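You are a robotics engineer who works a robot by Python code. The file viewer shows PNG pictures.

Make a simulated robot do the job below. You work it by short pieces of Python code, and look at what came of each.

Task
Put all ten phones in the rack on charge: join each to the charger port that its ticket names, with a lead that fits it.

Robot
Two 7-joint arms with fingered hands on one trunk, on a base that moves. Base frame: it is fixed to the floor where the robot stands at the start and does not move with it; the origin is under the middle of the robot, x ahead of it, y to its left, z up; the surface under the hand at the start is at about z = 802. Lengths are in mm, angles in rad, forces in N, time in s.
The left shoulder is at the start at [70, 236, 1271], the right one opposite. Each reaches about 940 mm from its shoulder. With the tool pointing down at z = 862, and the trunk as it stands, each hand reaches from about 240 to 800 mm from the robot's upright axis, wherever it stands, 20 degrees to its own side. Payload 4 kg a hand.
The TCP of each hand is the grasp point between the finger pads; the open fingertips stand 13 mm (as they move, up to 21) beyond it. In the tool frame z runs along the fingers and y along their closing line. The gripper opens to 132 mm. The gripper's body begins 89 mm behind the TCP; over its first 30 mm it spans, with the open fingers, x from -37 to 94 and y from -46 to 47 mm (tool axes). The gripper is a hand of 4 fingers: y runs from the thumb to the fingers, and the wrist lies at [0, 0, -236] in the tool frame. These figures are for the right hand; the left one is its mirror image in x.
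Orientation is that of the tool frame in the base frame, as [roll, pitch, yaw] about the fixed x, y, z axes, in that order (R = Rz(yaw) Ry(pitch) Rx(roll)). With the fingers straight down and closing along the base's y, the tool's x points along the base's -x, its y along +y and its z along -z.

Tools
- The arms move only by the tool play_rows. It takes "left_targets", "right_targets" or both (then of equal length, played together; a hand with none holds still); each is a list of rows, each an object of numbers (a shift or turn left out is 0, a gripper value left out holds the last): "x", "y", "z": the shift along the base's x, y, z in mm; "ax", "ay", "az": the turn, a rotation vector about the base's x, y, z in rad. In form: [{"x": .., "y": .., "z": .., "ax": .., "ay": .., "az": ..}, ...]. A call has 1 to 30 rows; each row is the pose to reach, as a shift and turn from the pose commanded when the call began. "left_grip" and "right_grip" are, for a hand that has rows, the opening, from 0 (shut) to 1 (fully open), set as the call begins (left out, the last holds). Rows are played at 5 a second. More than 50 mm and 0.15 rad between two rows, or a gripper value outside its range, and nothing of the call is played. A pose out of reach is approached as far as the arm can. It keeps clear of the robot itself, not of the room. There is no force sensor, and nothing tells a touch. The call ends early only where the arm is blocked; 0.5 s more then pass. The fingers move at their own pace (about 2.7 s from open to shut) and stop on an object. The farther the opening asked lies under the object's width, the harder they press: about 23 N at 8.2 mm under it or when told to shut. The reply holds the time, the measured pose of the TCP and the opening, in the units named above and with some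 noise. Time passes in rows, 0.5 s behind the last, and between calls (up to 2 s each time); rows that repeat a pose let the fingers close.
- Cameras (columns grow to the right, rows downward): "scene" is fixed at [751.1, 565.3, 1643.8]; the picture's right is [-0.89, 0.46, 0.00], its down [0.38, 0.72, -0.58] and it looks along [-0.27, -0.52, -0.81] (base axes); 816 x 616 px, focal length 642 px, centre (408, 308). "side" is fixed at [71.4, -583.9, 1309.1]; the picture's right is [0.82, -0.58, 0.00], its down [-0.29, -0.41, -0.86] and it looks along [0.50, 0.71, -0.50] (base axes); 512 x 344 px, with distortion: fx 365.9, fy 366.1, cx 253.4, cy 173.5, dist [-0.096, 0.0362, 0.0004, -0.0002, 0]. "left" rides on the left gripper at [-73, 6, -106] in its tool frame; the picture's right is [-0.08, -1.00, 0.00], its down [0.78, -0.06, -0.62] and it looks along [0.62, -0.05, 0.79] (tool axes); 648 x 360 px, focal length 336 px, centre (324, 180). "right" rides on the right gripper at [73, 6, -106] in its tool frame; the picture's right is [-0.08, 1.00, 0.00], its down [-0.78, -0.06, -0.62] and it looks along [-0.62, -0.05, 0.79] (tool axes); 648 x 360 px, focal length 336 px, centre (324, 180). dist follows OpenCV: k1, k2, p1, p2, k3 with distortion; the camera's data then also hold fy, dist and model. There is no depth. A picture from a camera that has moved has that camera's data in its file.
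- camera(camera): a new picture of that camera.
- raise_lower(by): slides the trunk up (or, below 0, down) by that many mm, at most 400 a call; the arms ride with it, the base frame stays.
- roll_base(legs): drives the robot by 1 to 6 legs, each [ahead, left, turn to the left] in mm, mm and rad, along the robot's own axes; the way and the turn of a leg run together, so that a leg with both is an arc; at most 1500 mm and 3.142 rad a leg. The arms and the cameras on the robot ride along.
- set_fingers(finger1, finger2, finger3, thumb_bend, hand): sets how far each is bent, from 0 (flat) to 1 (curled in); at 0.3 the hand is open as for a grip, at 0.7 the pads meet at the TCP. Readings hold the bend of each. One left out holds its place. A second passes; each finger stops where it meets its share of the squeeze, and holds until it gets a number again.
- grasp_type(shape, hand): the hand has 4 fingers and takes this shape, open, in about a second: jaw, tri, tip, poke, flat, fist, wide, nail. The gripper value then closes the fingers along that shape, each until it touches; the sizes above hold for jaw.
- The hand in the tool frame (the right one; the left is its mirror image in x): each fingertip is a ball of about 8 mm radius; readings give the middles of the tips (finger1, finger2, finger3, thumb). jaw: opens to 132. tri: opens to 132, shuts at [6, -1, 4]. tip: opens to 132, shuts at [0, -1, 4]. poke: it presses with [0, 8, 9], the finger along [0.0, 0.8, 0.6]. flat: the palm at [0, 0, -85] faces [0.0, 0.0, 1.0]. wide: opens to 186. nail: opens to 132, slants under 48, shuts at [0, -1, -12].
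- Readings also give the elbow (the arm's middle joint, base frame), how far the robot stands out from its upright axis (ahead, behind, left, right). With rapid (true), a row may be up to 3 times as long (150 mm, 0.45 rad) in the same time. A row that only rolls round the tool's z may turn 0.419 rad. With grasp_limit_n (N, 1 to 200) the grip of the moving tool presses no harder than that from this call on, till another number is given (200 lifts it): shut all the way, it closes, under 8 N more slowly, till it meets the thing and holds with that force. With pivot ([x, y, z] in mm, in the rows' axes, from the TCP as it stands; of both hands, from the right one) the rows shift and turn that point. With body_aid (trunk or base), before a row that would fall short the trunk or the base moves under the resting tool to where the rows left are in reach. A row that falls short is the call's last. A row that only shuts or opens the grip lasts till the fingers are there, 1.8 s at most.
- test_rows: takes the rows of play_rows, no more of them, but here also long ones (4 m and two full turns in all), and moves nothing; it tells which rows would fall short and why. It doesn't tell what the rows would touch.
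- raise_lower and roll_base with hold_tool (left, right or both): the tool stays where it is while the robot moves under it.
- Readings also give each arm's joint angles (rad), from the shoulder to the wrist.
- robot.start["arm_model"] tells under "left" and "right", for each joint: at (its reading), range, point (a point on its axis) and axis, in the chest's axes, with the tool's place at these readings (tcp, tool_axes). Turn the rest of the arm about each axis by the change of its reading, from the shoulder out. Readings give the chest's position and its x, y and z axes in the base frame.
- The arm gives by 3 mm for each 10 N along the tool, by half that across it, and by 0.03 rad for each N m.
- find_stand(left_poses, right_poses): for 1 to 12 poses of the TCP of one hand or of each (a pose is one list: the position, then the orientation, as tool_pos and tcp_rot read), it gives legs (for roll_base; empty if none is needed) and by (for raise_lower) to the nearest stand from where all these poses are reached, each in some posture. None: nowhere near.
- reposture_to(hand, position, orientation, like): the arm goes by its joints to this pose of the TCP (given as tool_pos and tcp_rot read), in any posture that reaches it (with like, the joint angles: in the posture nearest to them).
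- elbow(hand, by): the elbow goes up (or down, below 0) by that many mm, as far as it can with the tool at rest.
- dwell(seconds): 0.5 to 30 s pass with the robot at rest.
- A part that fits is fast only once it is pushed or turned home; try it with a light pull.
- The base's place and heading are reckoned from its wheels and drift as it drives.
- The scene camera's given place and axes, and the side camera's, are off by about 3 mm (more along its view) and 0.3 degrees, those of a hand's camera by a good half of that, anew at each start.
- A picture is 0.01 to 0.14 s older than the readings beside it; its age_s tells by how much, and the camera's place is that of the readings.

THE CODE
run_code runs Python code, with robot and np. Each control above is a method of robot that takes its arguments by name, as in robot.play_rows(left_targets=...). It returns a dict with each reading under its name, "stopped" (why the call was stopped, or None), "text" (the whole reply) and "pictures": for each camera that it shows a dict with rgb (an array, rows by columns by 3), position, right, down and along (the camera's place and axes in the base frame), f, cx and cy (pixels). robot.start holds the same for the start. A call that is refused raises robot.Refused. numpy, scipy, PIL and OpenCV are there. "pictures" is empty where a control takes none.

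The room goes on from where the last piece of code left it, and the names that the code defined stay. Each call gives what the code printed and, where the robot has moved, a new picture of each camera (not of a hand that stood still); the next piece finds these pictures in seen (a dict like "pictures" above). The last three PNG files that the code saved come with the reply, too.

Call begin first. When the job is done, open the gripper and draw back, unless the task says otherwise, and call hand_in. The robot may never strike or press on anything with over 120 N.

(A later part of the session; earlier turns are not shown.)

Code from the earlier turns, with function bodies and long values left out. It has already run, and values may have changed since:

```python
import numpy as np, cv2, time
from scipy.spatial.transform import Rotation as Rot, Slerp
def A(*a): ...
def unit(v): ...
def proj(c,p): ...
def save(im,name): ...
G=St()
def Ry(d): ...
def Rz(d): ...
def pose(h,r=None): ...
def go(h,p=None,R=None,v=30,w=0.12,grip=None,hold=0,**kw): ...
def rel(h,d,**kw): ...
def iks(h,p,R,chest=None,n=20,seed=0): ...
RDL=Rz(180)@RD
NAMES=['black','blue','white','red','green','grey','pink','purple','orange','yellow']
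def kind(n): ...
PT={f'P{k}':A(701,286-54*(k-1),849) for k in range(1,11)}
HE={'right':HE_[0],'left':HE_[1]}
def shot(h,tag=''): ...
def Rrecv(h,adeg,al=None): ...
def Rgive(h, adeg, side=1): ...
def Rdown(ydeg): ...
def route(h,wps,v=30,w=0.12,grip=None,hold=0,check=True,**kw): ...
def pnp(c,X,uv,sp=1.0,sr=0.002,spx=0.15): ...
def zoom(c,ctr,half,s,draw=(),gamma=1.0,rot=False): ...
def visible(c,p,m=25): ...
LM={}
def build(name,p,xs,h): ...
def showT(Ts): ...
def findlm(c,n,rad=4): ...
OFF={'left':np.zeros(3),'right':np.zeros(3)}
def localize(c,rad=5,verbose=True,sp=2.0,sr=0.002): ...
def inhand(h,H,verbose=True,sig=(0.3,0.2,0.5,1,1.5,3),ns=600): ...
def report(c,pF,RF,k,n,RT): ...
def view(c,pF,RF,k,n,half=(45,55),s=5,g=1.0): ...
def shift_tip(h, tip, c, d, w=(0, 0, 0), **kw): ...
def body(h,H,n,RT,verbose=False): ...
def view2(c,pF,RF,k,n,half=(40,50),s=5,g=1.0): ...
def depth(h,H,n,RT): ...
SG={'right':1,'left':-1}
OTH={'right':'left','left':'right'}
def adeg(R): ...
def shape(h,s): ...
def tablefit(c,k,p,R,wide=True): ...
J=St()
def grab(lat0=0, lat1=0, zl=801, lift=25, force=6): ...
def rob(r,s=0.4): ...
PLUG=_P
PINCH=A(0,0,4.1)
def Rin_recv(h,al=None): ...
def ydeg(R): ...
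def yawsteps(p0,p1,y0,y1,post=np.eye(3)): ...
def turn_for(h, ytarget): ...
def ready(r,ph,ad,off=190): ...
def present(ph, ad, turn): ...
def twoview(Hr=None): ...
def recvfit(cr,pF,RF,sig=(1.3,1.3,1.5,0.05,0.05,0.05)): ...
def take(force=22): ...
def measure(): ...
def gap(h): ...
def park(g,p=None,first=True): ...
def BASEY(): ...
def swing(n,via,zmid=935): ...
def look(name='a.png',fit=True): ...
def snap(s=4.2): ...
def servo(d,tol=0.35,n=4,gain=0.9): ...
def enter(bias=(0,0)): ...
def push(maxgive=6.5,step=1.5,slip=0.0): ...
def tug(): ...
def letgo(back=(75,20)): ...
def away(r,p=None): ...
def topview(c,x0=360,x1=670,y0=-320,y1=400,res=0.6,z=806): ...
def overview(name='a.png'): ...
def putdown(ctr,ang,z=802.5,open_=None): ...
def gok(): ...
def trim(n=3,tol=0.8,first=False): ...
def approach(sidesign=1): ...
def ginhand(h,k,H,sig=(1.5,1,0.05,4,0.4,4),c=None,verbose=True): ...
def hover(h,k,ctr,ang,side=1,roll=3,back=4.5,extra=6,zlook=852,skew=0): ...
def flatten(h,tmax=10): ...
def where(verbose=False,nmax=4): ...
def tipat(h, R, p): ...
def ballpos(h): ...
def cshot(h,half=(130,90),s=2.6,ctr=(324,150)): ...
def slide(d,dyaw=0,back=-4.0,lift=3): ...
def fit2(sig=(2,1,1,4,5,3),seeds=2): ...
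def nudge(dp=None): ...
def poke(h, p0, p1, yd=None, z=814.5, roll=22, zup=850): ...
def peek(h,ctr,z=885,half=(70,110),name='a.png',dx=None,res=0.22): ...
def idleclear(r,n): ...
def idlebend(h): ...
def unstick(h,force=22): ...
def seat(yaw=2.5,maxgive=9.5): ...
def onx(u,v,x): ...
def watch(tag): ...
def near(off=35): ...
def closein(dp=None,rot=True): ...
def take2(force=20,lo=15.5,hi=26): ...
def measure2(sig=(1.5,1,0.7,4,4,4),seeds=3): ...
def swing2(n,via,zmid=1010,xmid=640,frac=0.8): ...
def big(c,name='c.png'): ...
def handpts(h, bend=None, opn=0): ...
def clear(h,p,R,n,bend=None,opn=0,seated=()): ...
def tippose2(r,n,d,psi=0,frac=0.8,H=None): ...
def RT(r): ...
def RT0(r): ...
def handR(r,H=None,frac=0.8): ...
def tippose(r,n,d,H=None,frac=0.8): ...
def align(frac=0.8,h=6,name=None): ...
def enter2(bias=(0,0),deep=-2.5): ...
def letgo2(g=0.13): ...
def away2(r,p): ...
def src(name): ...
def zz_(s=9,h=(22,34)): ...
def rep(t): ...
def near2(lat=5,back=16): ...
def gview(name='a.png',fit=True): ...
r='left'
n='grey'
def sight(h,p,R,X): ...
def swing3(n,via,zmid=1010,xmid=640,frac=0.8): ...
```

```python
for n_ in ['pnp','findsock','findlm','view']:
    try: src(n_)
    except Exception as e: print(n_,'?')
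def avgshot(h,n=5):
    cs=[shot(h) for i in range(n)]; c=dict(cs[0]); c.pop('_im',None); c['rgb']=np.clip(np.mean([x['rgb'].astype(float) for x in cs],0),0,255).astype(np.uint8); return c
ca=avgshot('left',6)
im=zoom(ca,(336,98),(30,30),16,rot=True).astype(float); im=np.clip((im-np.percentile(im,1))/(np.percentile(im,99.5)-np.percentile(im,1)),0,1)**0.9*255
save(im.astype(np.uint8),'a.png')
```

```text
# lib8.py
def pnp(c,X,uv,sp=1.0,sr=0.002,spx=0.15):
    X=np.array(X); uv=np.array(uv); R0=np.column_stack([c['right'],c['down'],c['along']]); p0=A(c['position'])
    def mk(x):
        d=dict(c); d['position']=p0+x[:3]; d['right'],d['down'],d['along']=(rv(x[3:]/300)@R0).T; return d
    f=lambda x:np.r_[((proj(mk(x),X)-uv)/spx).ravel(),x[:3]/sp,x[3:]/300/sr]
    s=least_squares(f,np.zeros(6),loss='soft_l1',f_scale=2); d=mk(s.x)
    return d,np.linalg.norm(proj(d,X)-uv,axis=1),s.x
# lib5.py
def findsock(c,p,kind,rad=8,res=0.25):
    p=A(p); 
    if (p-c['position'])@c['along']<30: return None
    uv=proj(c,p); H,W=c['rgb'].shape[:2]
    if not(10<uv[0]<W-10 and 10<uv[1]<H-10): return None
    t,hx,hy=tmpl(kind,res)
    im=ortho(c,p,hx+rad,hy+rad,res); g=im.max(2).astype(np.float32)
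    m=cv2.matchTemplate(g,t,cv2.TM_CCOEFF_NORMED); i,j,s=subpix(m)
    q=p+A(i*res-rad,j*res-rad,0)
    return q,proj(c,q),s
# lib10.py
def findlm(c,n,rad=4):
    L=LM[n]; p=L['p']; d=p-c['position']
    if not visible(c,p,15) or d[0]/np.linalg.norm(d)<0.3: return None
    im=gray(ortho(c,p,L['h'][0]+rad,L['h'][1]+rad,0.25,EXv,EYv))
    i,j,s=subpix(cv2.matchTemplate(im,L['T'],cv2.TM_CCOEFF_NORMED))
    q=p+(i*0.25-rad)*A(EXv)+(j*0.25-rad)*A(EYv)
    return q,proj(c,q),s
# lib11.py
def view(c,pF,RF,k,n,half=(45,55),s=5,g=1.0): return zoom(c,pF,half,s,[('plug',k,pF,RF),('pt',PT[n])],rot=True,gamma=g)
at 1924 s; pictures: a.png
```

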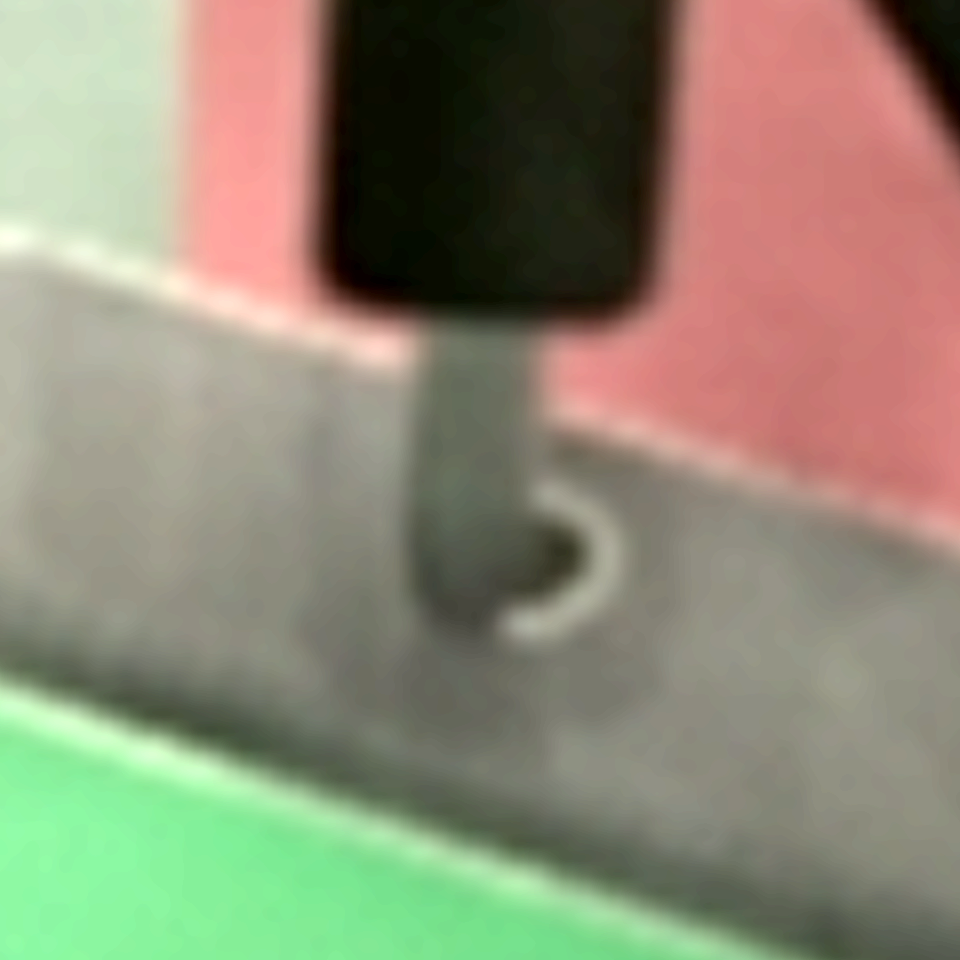

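```python
open('lib20.py','w').write('''
def boxes(skip=()):
    B=[]
    for m in NAMES:
        q=PT[m]; w,t=(25,7.5) if kind(m)=='round' else (37,4.8); L=LM['T'+m]['p']; ok=m not in skip
        B.append((A(q[0]-w-1.5,q[1]-t-1,800),A(q[0]+w+1.5,q[1]+t+1,q[2]+1),ok)); B.append((L-A(.5,19,19),L+A(.5,19,19),ok))
    B.append((A(662,-235,800),A(732,330,843.6),True)); B.append((A(362,-308,700),A(921,397,800.5),True))
    for i in range(1,11): q=PT['P%d'%i]; B.append((q+A(-8,-4,0),q+A(8,4,25),True))
    return B
def cast(c,uv,skip=()):
    d=c['along']+(uv[0]-c['cx'])/c['f']*c['right']+(uv[1]-c['cy'])/c['f']*c['down']; o=c['position']; best=(1e9,False)
    for lo,hi,ok in boxes(skip):
        t1=(lo-o)/d; t2=(hi-o)/d; a=np.minimum(t1,t2).max(); b=np.maximum(t1,t2).min()
        if 0<a<b and a<best[0]: best=(a,ok)
    return o+d*best[0] if best[1] else None
def handmask(c,h):
    m=np.full(c['rgb'].shape[:2],255,np.uint8); p,R=c['loc']
    S=[s for s in handpts(h) if s[2]!='cam']+[(J.H['p']+t*J.H['R'][:,0],7,'') for t in np.arange(-30,16,5)]
    for q,rad,tag in S:
        X=p+R@q; z=(X-c['position'])@c['along']
        if z>15: cv2.circle(m,tuple(int(v) for v in proj(c,X)),int((rad+2)*c['f']/z+13),0,-1)
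    m[:14]=0;m[-14:]=0;m[:,:14]=0;m[:,-14:]=0; return m
def g32(c): return cv2.GaussianBlur(c['rgb'].astype(np.float32),(0,0),0.7)
def mkref(c,h):
    im=g32(c); m=handmask(c,h); e=sum(cv2.cornerMinEigenVal(np.sqrt(im[...,i]+5),7) for i in range(3)); e[m==0]=0
    mx=cv2.dilate(e,np.ones((15,15))); vs,us=np.nonzero((e==mx)&(e>e.max()*0.03)); F=[]
    for j in np.argsort(-e[vs,us])[:60]:
        u,v=int(us[j]),int(vs[j]); X=cast(c,(u,v),skip=(J.n,))
        if X is not None and np.linalg.norm(X-PT[J.n])>22: F.append((X,im[v-8:v+9,u-8:u+9].copy()))
    J.ref=dict(F=F[:40],off=c['position']-shotpos(c),c=c); return len(F)
def shotpos(c): return c['tool'][0]+c['tool'][1]@HE[c['hand']][0]
def track(c,rad=9):
    h=c['hand']; c0=dict(c); c0['position']=c['position']+J.ref['off']; im=g32(c); H,W=im.shape[:2]; X=[];U=[]
    m=handmask(dict(c0,loc=(c['tool'][0]+J.ref['off'],c['tool'][1])),h)
    for x,T in J.ref['F']:
        u,v=np.round(proj(c0,x)).astype(int); s=8+rad
        if not(s<=u<W-s and s<=v<H-s) or m[v,u]==0: continue
        mm=cv2.matchTemplate(im[v-s:v+s+1,u-s:u+s+1],T,cv2.TM_CCOEFF_NORMED); j,i=np.unravel_index(mm.argmax(),mm.shape)
        if mm[j,i]<0.9 or not(0<i<2*rad and 0<j<2*rad): continue
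        pk=lambda a,b,d:0.5*(a-d)/(a-2*b+d-1e-9)
        X.append(x); U.append((u-rad+i+pk(*mm[j,i-1:i+2]),v-rad+j+pk(*mm[j-1:j+2,i])))
    X=np.array(X);U=np.array(U); n=0; cur=c0
    if len(X)>=3:
        cur,e,_=pnp(c0,X,U,sp=2,sr=0.002,spx=0.25); ok=e<max(0.7,np.median(e)*2)
        if ok.sum()>=3: cur,e,_=pnp(c0,X[ok],U[ok],sp=2,sr=0.002,spx=0.25); n=int((e<0.7).sum())
    R=np.column_stack([cur['right'],cur['down'],cur['along']])@HE[h][1].T; p=cur['position']-R@HE[h][0]
    cur['loc']=(p,R); cur['n']=n; cur['XU']=(X,U); return cur
J.ref=None
def where(verbose=False,nmax=4):
    r=J.r; H=J.H; ps=[];Rs=[]
    for i in range(nmax):
        c=track(shot(r)) if J.ref else localize(shot(r),verbose=verbose); ps.append(c['loc'][0]); Rs.append(c['loc'][1])
        if c['n']>=(6 if J.ref else 3): break
    p=np.mean(ps,0); R=Rot.from_matrix(np.array(Rs)).mean().as_matrix(); J.sd=np.std(ps,0)
    pF=p+R@H['p']; RF=R@H['R']; tip=pF+PLUG[J.k]['tl']*RF[:,0]; J.c=c; J.tip=tip; J.e=tip-PT[J.n]; J.lag=p-G.cmd[r][0]
    J.rr=np.degrees(Rot.from_matrix(RF@RT(r).T).as_rotvec()); J.pF,J.RF=c['loc'][0]+c['loc'][1]@H['p'],c['loc'][1]@H['R']
    return J.e
def anchor(n=4):
    r=J.r; J.ref=None; cs=[localize(shot(r),verbose=(i==0)) for i in range(n)]; c=dict(cs[-1]); c.pop('_im',None)
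    p=np.mean([x['loc'][0] for x in cs],0); R=Rot.from_matrix(np.array([x['loc'][1] for x in cs])).mean().as_matrix()
    c['rgb']=np.mean([x['rgb'].astype(float) for x in cs],0).astype(np.uint8); c['loc']=(p,R); c['position']=p+R@HE[r][0]; c['right'],c['down'],c['along']=(R@HE[r][1]).T
    print('anchor sd',np.std([x['loc'][0] for x in cs],0),'features',mkref(c,r)); where(); print(J.e,J.c['n'])
def refpic(name='c.png'):
    im=J.c['rgb'].copy()
    for x,u in zip(*J.c['XU']): cv2.circle(im,tuple(int(round(t)) for t in u),4,(0,255,0) if np.linalg.norm(proj(J.c,x)-u)<0.7 else (255,0,0),1)
    save(cv2.resize(im[::-1,::-1],None,fx=2,fy=2),name)
def snap(s=9):
    im=zoom(J.c,PT[J.n]+A(0,0,4),(17,24),s,rot=True).astype(float); lo,hi=np.percentile(im,0.5),np.percentile(im,99.5)
    return (np.clip((im-lo)/(hi-lo),0,1)**0.85*255).astype(np.uint8)
''')
exec(open('lib20.py').read())
rel('left',A(0,0,5.5),v=2,hold=3); anchor(); refpic()
for i in range(3): where(); print(J.e,J.c['n'])
save(snap(),'a.png')
```

```text
loc grey:0.1 green:0.1 d [ 0.59  3.2  -1.07] [-0.08 -0.03  0.04]
anchor sd [0.01 0.02 0.02] features 45
[0.32 0.6  2.65] 37
[0.32 0.6  2.65] 37
[0.32 0.6  2.65] 37
[0.32 0.6  2.65] 37
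at 1925 s; pictures: scene, left, side, c.png, a.png
```

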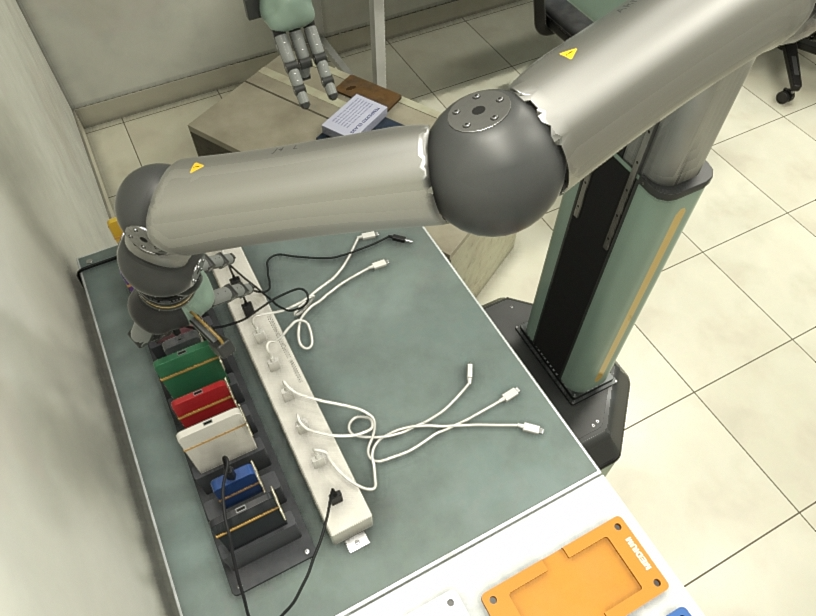

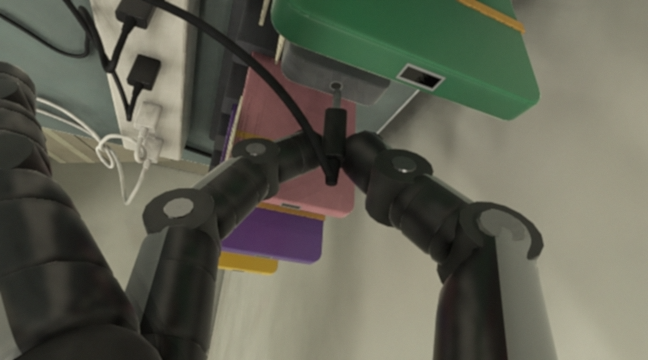

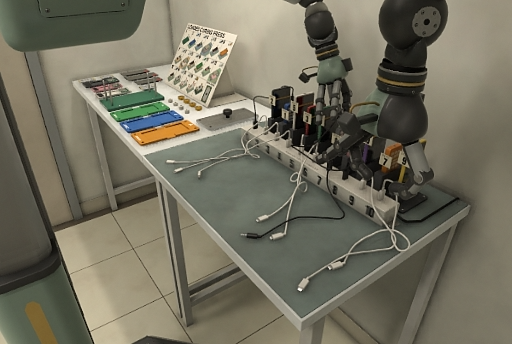

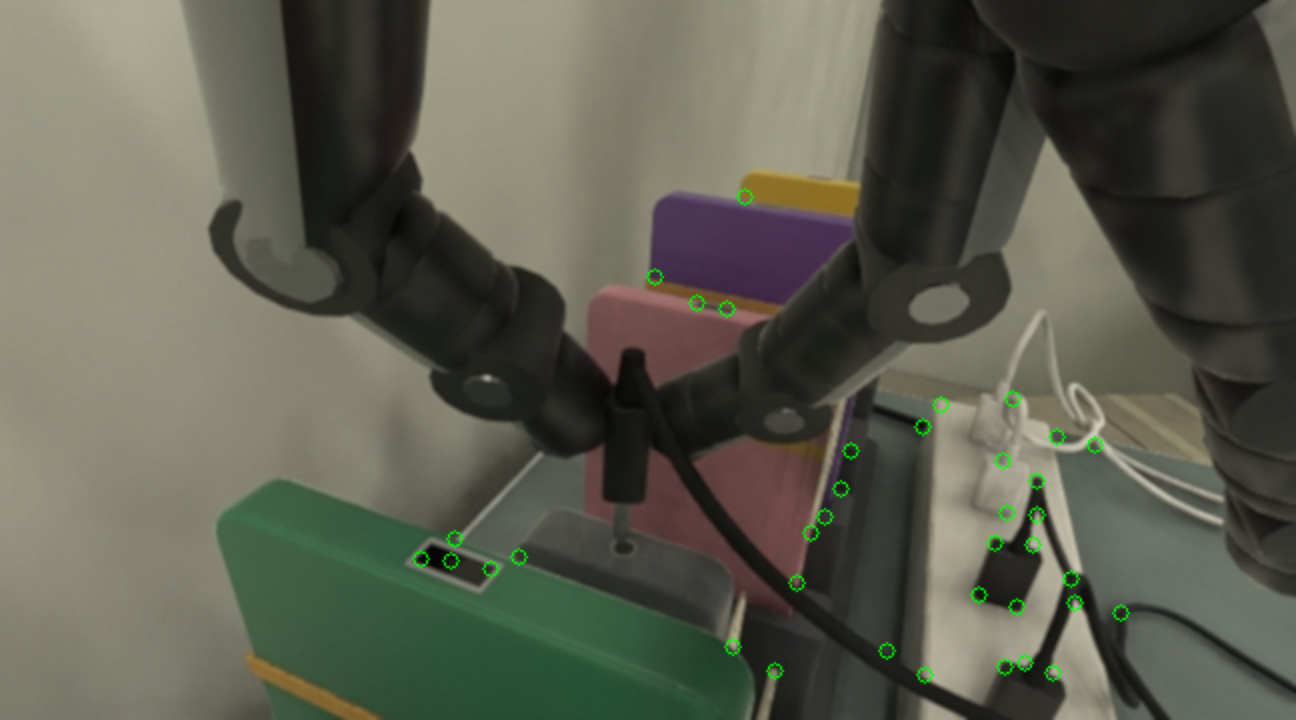

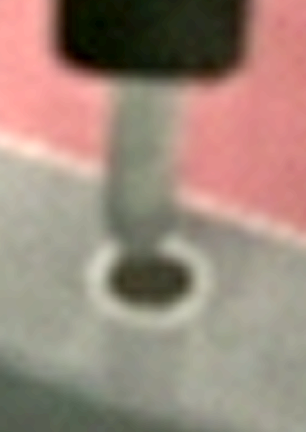

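```python
open('lib20.py','a').write('''
def probe(at=(5,0),z0=1.5,zmin=-5,step=0.7,thr=0.9):
    r=J.r; servo(A(*at,max(z0,J.e[2])),tol=0.4,n=2); servo(A(*at,z0),tol=0.4,n=2); rel(r,A(0,0,-0.5),v=0.7,hold=2); where(); b=J.lag.copy(); L=[]; ims=[snap()]
    while J.e[2]>zmin and len(L)<14:
        rel(r,A(0,0,-step),v=0.7,hold=2); where(); gv=J.lag-b; L.append(J.e[2]); print(J.e,'give',gv,J.c['n']); ims.append(snap())
        if gv[2]>thr: break
    rel(r,A(0,0,gv[2]+3),v=2,hold=2); where(); save(np.hstack(ims[-6:]),'b.png'); return L[-1]
''')
exec(open('lib20.py').read()[open('lib20.py').read().index('def probe'):])
zc=probe(at=(4.5,-1)); print(zc,J.e)
```

```text
at [ 5.13 -0.93  2.34] lag [ 0.51  7.05 -3.41] n 16
at [ 3.75 -0.86  1.7 ] lag [-0.93  7.51 -2.18] n 19
[ 4.51 -1.    0.49] give [-0.47  0.16  0.07] 17
[ 4.36 -1.08 -0.55] give [-0.59  0.04 -0.27] 14
[ 4.26 -1.76 -1.15] give [-0.7  -0.56 -0.18] 17
[ 4.53 -0.83 -2.07] give [-0.39  0.29 -0.39] 12
[ 4.5  -0.64 -2.12] give [-0.4   0.45  0.27] 13
[ 5.21 -1.56 -2.77] give [ 0.26 -0.37  0.3 ] 14
[ 5.13 -1.67 -2.94] give [ 0.17 -0.47  0.83] 15
[ 5.26 -1.46 -2.71] give [ 0.25 -0.25  1.76] 14
-2.706720767151751 [ 5.23 -1.03 -1.07]
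at 1938 s; pictures: scene, left, side, b.png
```

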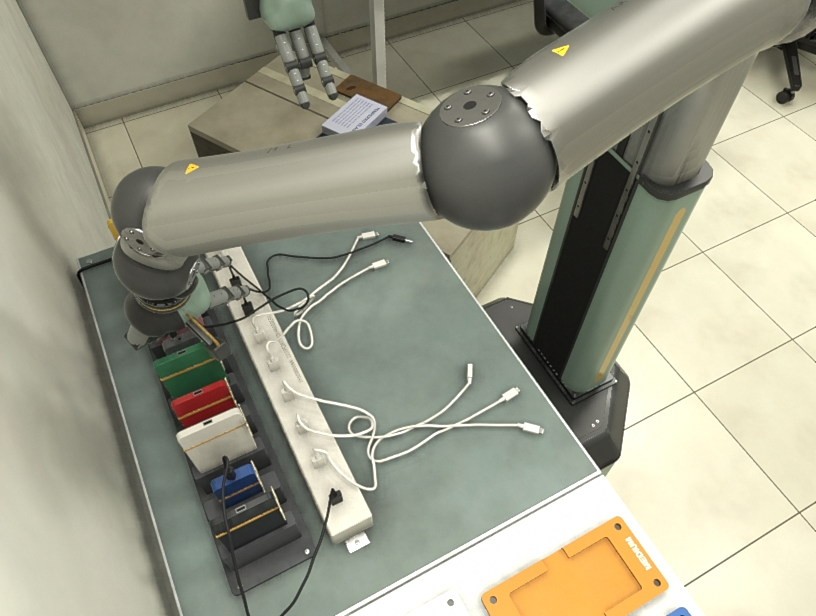

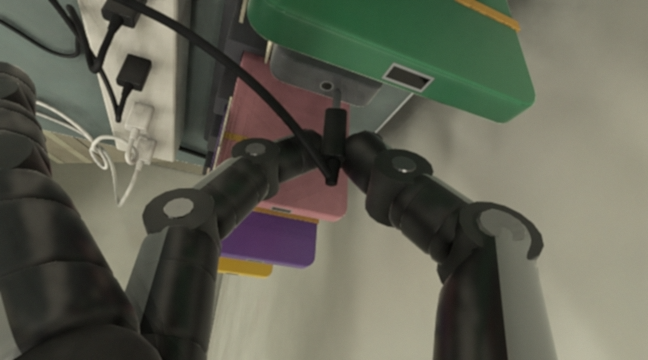

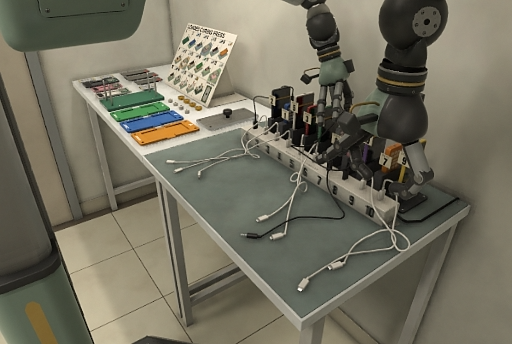

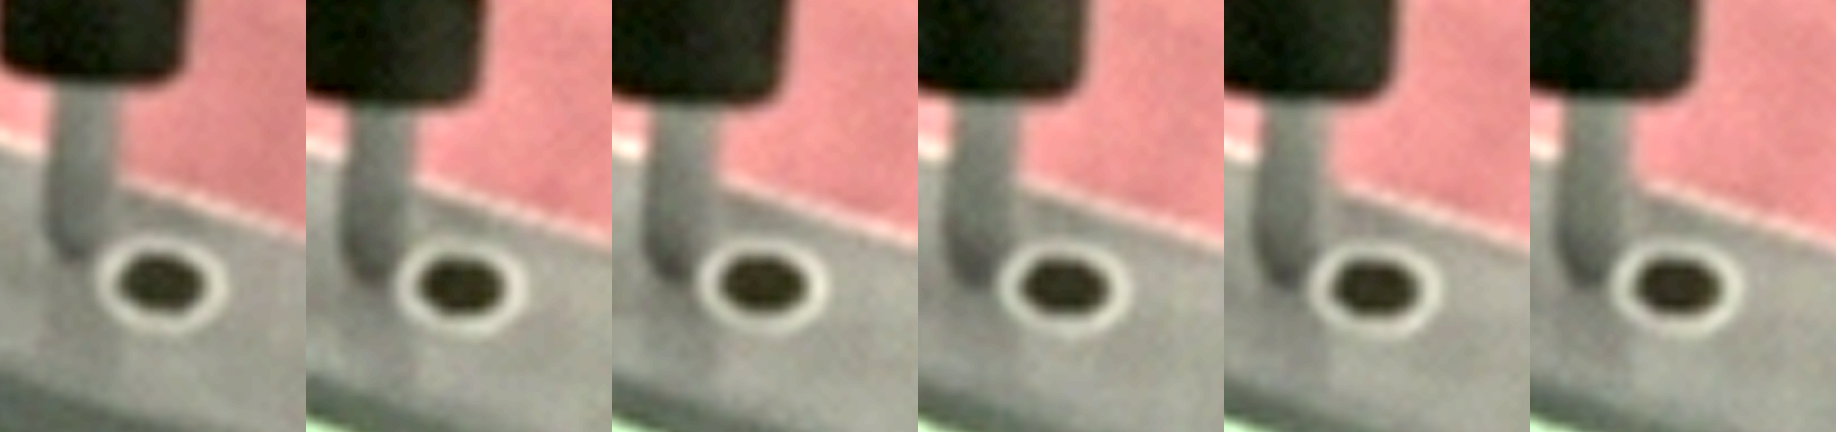

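```python
open('lib20.py','a').write('''
def fixdepth(zc):
    # the tip touched the top at estimated height zc: slide the held plug along the line of sight
    u=unit(J.tip-J.c['position']); d=u*(-zc/u[2]); J.H=dict(J.H,p=J.H['p']+J.c['loc'][1].T@d); where(); print('shifted',d,'now',J.e)
''')
exec(open('lib20.py').read()[open('lib20.py').read().index('def fixdepth'):])
fixdepth(-2.15)
servo(A(J.e[0],J.e[1],2.5),n=1)
J.ims=[]; enter2()
```

```text
shifted [-0.87  2.13  2.15] now [4.37 1.09 1.08]
at [4.57 1.04 2.23] lag [ 0.81  7.27 -3.73] n 14
at [-0.15 -0.5   3.07] lag [ 1.33  6.89 -3.16] n 26
at [-0.15  0.21  0.54] lag [ 1.    6.66 -2.99] n 27
in  [ 0.01  1.02 -0.43] give [-0.29  0.69  0.59] n 21
in  [-0.17  0.41 -2.22] give [-0.41  0.68  0.21] n 16
at 1945 s; pictures: scene, left, side, a.png
```

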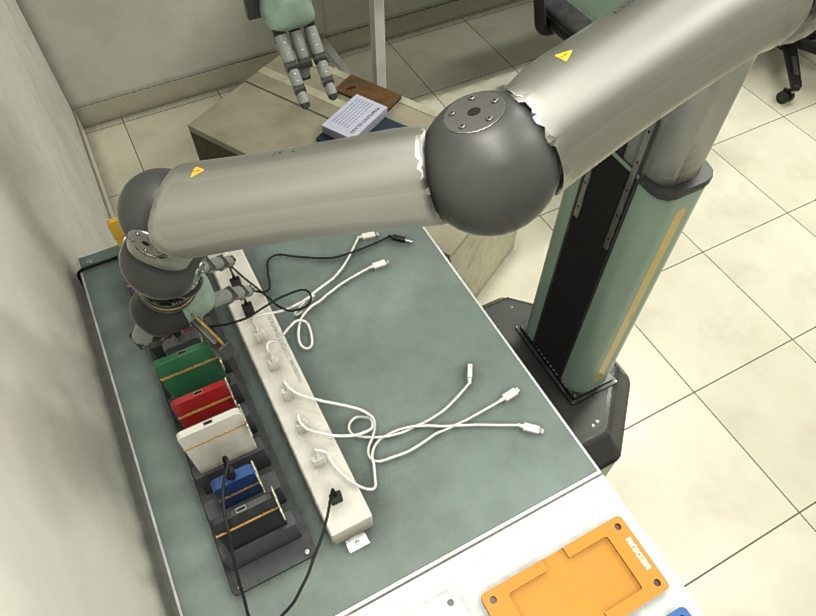

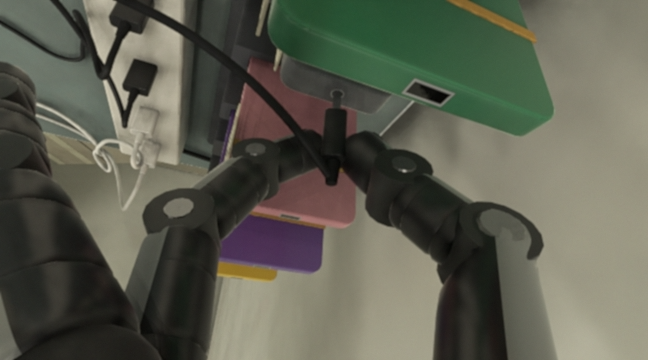

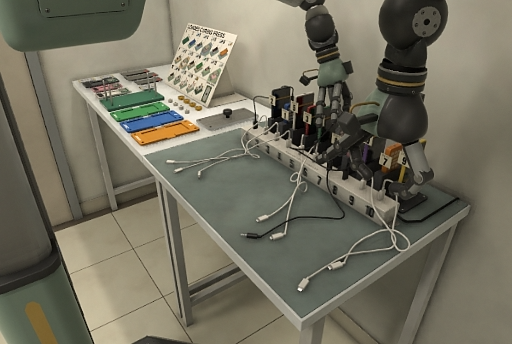

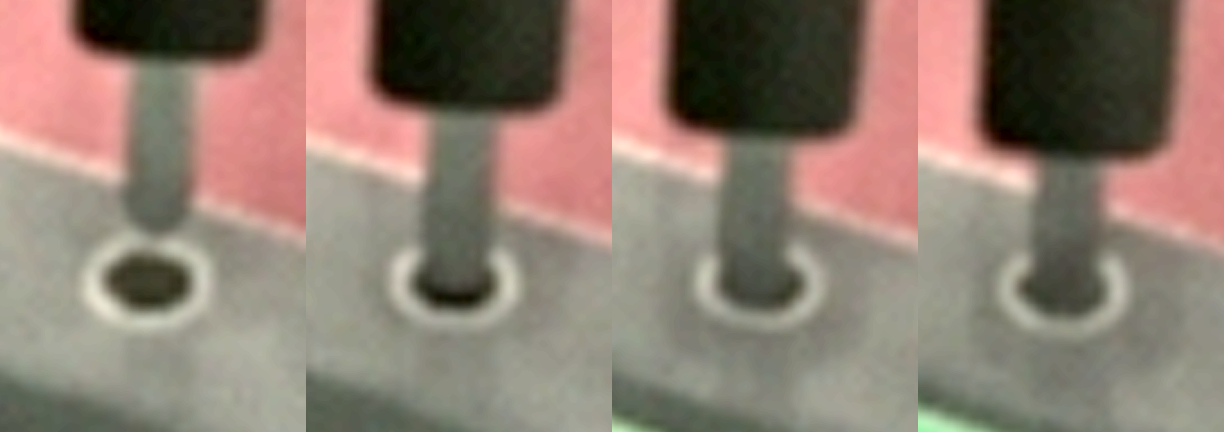

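```python
open('lib20.py','a').write('''
def push2(maxgive=7.5,step=1.5,reref=3,lat=0.3):
    r=J.r; tl=PLUG[J.k]['tl']; ims=[]; last=J.e[2]; ok=False
    for i in range(20):
        rel(r,A(np.clip(-lat*J.e[0],-.3,.3),np.clip(-lat*J.e[1],-.3,.3),-step),v=1,hold=2); where(); gv=(J.lag-J.b0)[2]
        print('push',J.e,'give %.1f'%gv,J.c['n']); ims.append(snap(7))
        if J.ref and J.c['n']<12 and J.c['n']>=4: mkref(J.c,r)
        if J.e[2]<-tl+1 and gv>5 and last-J.e[2]<0.6: ok=True; break
        if gv>maxgive or J.e[2]<-tl-4: break
        last=J.e[2]
    rel(r,A(0,0,max(gv,0)),v=2,hold=2); where(); print('relaxed',J.e,'give',J.lag-J.b0); ims.append(snap(7))
    save(np.hstack(ims[-7:]),'b.png'); return ok
''')
exec(open('lib20.py').read()[open('lib20.py').read().index('def push2'):])
mkref(J.c,'left'); print(push2(lat=0.15))
```

```text
push [ 0.15 -0.42 -3.47] give 0.5 30
push [-0.14 -0.56 -4.18] give 1.2 25
push [-0.35 -0.44 -5.03] give 1.9 22
push [-0.47 -0.42 -7.64] give 0.8 14
push [ 0.27 -0.39 -8.18] give 1.7 18
push [ 0.01 -0.71 -9.42] give 2.0 16
push [ 0.27 -0.66 -9.67] give 3.2 18
push [  0.08   0.03 -10.89] give 3.5 17
push [  0.25  -1.02 -13.22] give 2.7 15
push [  0.2   -0.26 -13.89] give 3.5 16
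push [  0.35  -0.1  -15.14] give 3.8 13
push [  0.46  -0.19 -15.39] give 5.0 14
relaxed [ -0.08   0.25 -14.84] give [-0.3  -0.16  0.56]
True
at 1957 s; pictures: scene, left, side, b.png
```

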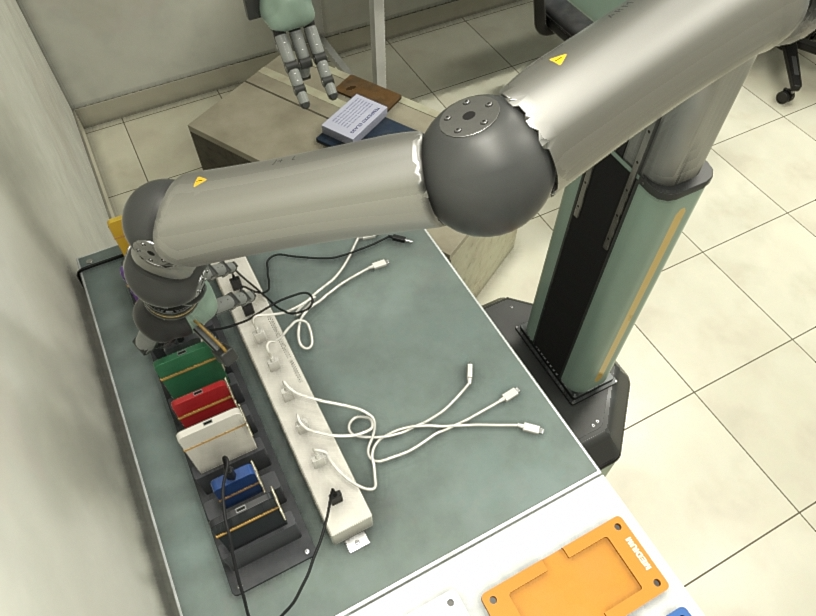

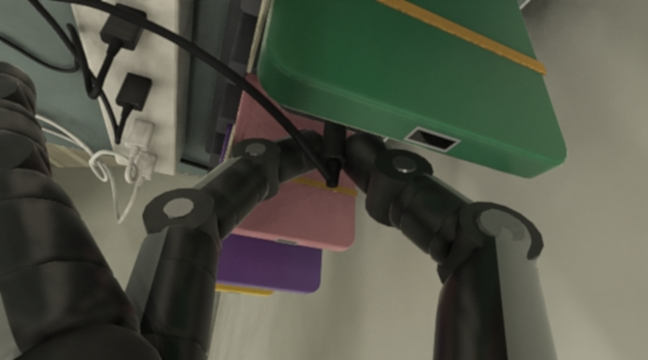

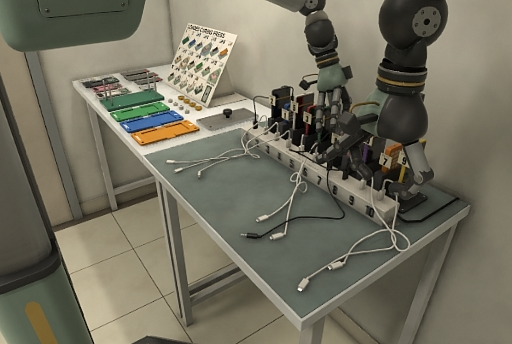

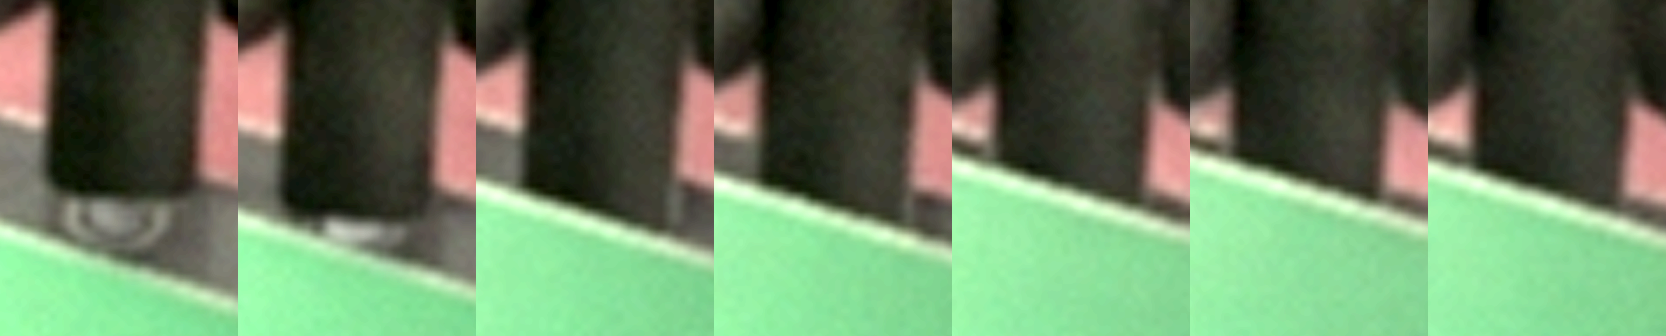

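```python
open('lib20.py','a').write('''
def snap2(s=7,half=(24,28),rel=True):
    im=zoom(J.c,J.pF+A(0,0,1),half,s,rot=True).astype(float); lo,hi=np.percentile(im,0.5),np.percentile(im,99.5)
    return (np.clip((im-lo)/(hi-lo),0,1)**0.75*255).astype(np.uint8)
def proof(press=7,lift=4):
    r=J.r; ims=[]
    def rep(t): where(); print(t,J.e,'give',J.lag-J.b0,J.c['n']); ims.append(snap2())
    rep('now')
    if press:
        rel(r,A(0,0,-press),v=1.5,hold=2); rep('press'); rel(r,A(0,0,press),v=2,hold=2); rep('back')
    rel(r,A(0,0,lift),v=1,hold=2); rep('up')
    rel(r,A(0,0,-lift-3),v=1,hold=2); rel(r,A(0,0,3),v=1.5,hold=2); rep('rest'); save(np.hstack(ims),'a.png')
''')
exec(open('lib20.py').read()[open('lib20.py').read().index('def snap2'):])
proof(7,5)
```

```text
now [ -0.08   0.26 -14.83] give [-0.3  -0.15  0.57] 13
press [  0.79   0.26 -16.18] give [ 0.41 -0.04  6.21] 13
back [ -0.39   0.47 -14.96] give [-0.61  0.03  0.44] 13
up [ -0.61   1.16 -10.2 ] give [-0.84  0.7   0.19] 16
rest [  0.22   1.69 -14.51] give [0.04 1.26 0.9 ] 15
at 1965 s; pictures: scene, side, a.png
```

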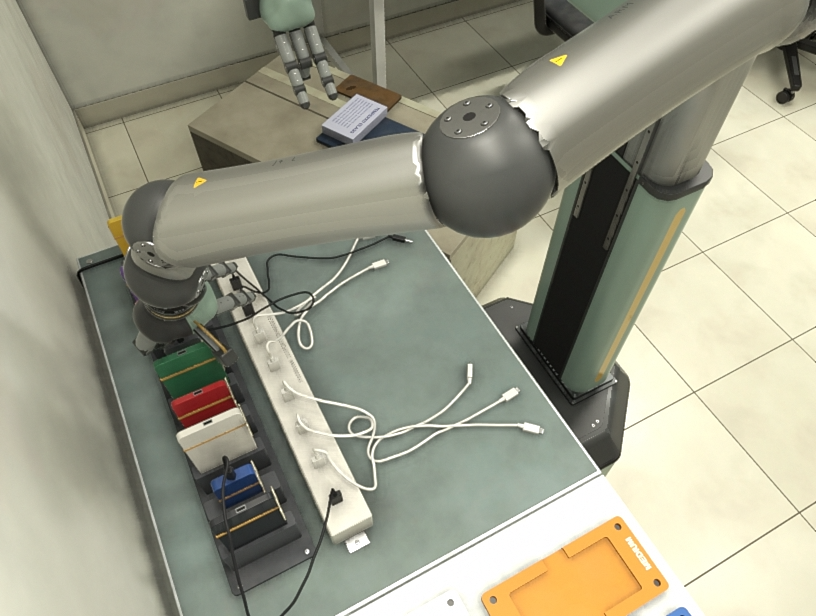

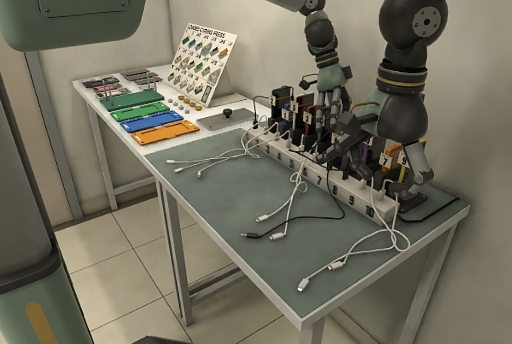

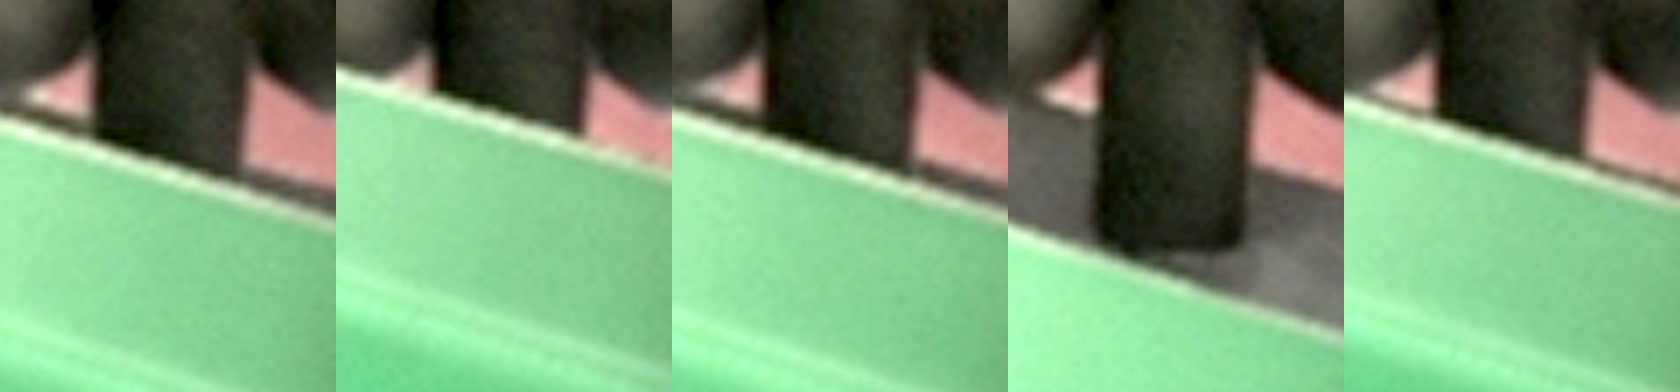

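```python
J.ref=None
letgo2(); 
p0,R0=G.cmd['left']
route('left',[(p0+A(-40,0,35),R0),(A(640,120,1060),Rdown(-130)),(A(500,330,1040),RDL)],v=25,hold=1); overview()
```

```text
at 1977 s; pictures: scene, left, side, c.png, a.png
```

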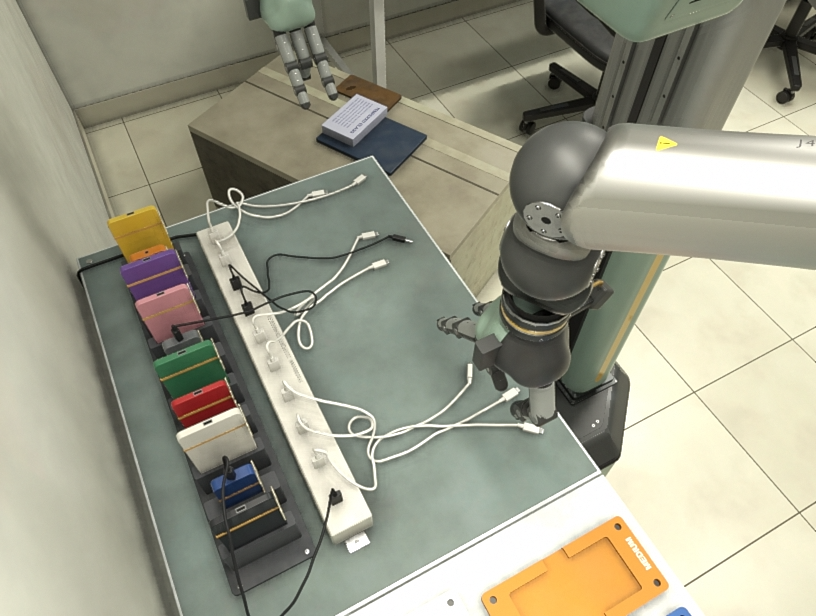

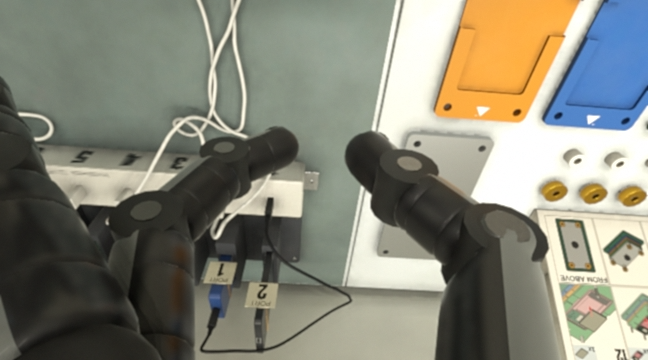

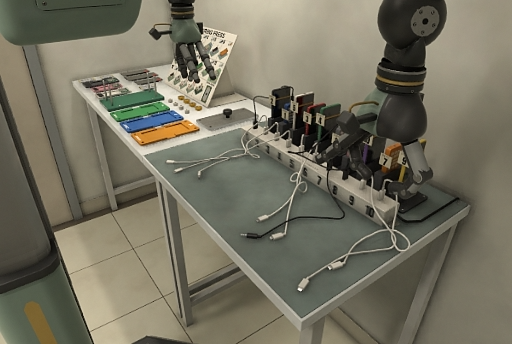

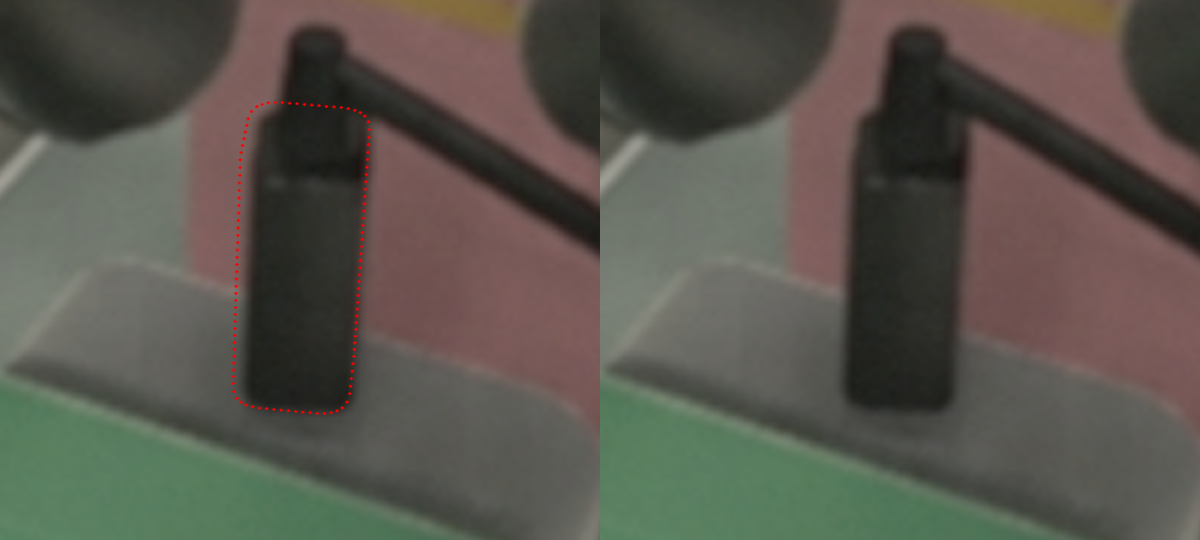

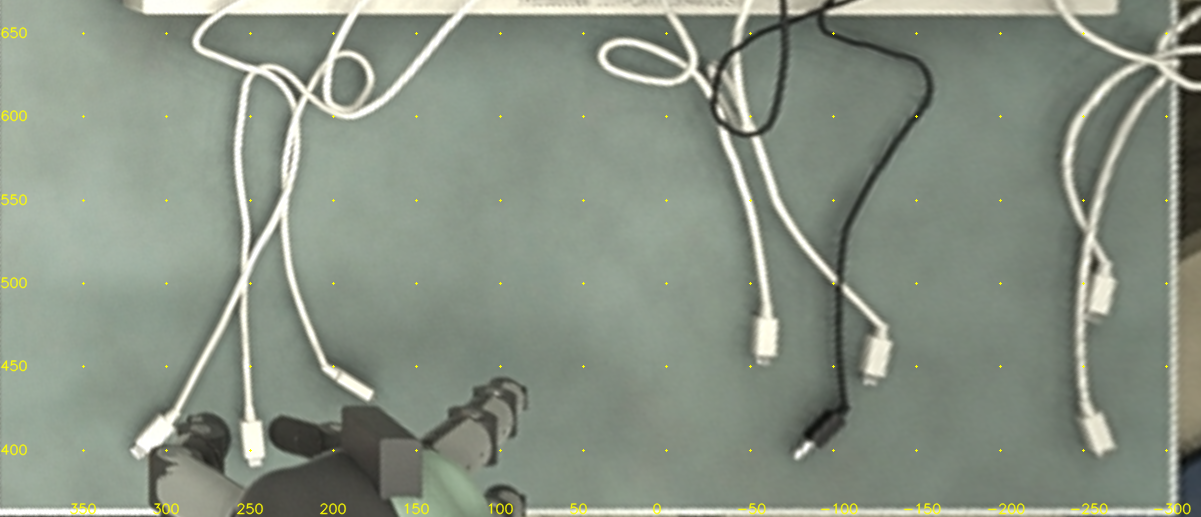

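```python
J.ref=None
def mar(h,p,R): 
    s=iks(h,p,R,n=8); return (round(s[0][0],2),s[0][1].round(2).tolist()) if s else None
print('F pick',mar('left',A(406,-91,802),Rgive('left',135,1)))
print('A pick',mar('left',A(402,-260,802),Rgive('left',200,1)))
print('B pick',mar('left',A(488,-262,802),Rgive('left',170,1)))
print('C pick',mar('left',A(450,-127,802),Rgive('left',165,1)))
for ph in [(470,-70,945),(470,-140,945),(470,-200,945)]:
    print(ph,mar('left',A(ph),Rgive('left',55,1)),mar('right',A(ph),Rrecv('right',55)))
Hn=dict(p=PINCH+Rin_recv('right')[:,0]*18,R=Rin_recv('right'),k='pin'); J.n='orange'
for psi in (-60,-45,-25,0,45,60,72,85):
    J.psi=psi; p,R=tippose('right','orange',(0,0,-14),Hn); p2,R2=tippose('right','orange',(0,0,5),Hn)
    print(psi,clear('right',p+OFF['right'],R,'orange',0.02,0)[:2],'sight',sight('right',p2+OFF['right'],R2,PT['orange']),sight('right',p+OFF['right'],R,PT['orange']),mar('right',p,R))
```

```text
F pick (0.2, [1.12, -0.2, -2.15, 1.44, -1.03, -0.38, 0.89])
A pick None
B pick None
C pick (0.12, [1.11, -0.28, -2.11, 1.21, -1.04, -0.28, 1.29])
(470, -70, 945) (0.3, [1.51, -0.1, -2.04, 1.74, -1.13, -0.14, -0.35]) (0.16, [0.89, 0.76, -2.41, 1.51, 1.01, 0.66, -2.1])
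(470, -140, 945) (0.16, [1.36, -0.24, -1.88, 1.48, -1.3, -0.19, -0.45]) (0.19, [0.11, 0.99, -1.0, 1.54, -0.3, 0.98, -2.82])
(470, -200, 945) (0.06, [0.39, -0.34, -1.24, 1.34, 0.9, -1.91, 2.91]) (0.33, [0.21, 1.08, -1.19, 1.46, -0.08, 1.13, -2.67])
-60 [(8.7, 'orange', 'f2'), (8.9, 'purple', 'f1')] sight (6.6, 'purple') (0.3, 'purple') (0.21, [1.42, -0.05, -2.09, 0.72, -1.25, -0.14, 1.91])
-45 [(6.8, 'pink', 'f1'), (8.3, 'purple', 'f2')] sight (12.4, 'purple') (6.4, 'purple') (0.31, [1.46, 0.08, -2.07, 0.99, -1.16, -0.25, 1.76])
-25 [(-9.5, 'pink', 'f1'), (6.5, 'purple', 'f2')] sight (20.4, 'Tpurple') (16.7, 'Tpurple') (0.46, [1.49, 0.24, -2.06, 1.21, -1.01, -0.34, 1.44])
0 [(-7.6, 'pink', 'f1'), (2.5, 'Tpink', 'f1')] sight (30.9, 'Torange') (29.7, 'Torange') (0.52, [0.46, 0.12, -0.28, 1.39, -0.6, -1.34, -0.71])
45 [(8.7, 'orange', 'f2'), (14.3, 'yellow', 'thumb')] sight (22.7, 'yellow') (17.6, 'yellow') (0.49, [1.49, 0.52, -2.08, 1.28, -0.59, 0.07, 0.05])
60 [(8.7, 'orange', 'f2'), (15.5, 'yellow', 'thumb')] sight (16.7, 'yellow') (11.2, 'yellow') (0.47, [1.48, 0.49, -2.09, 1.17, -0.59, 0.25, -0.23])
72 [(8.7, 'orange', 'f2'), (17.7, 'yellow', 'thumb')] sight (13.8, 'yellow') (8.2, 'yellow') (0.44, [1.48, 0.44, -2.12, 1.05, -0.61, 0.42, -0.44])
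85 [(8.7, 'orange', 'f2'), (22.4, 'yellow', 'thumb')] sight (12.1, 'yellow') (6.5, 'yellow') (0.38, [1.48, 0.35, -2.18, 0.89, -0.64, 0.61, -0.67])
at 1977 s; pictures: none, as the robot has not moved
```

```python
shape('left','nail')
route('left',[(A(470,60,960),RDL)],v=30)
try: hover('left','pin',(412,-95),134,side=1,roll=3,back=5.2,extra=6)
except RuntimeError as e: print(e)
```

```text
look [404.59 -87.8  804.99] 134.42761604448654 4.23
hover [405.   -89.65 805.  ] 134.41415167819545 3.97 [-1.6   1.    0.    0.04  0.02 -0.01]
at 1986 s; pictures: scene, left, side, a.png
```

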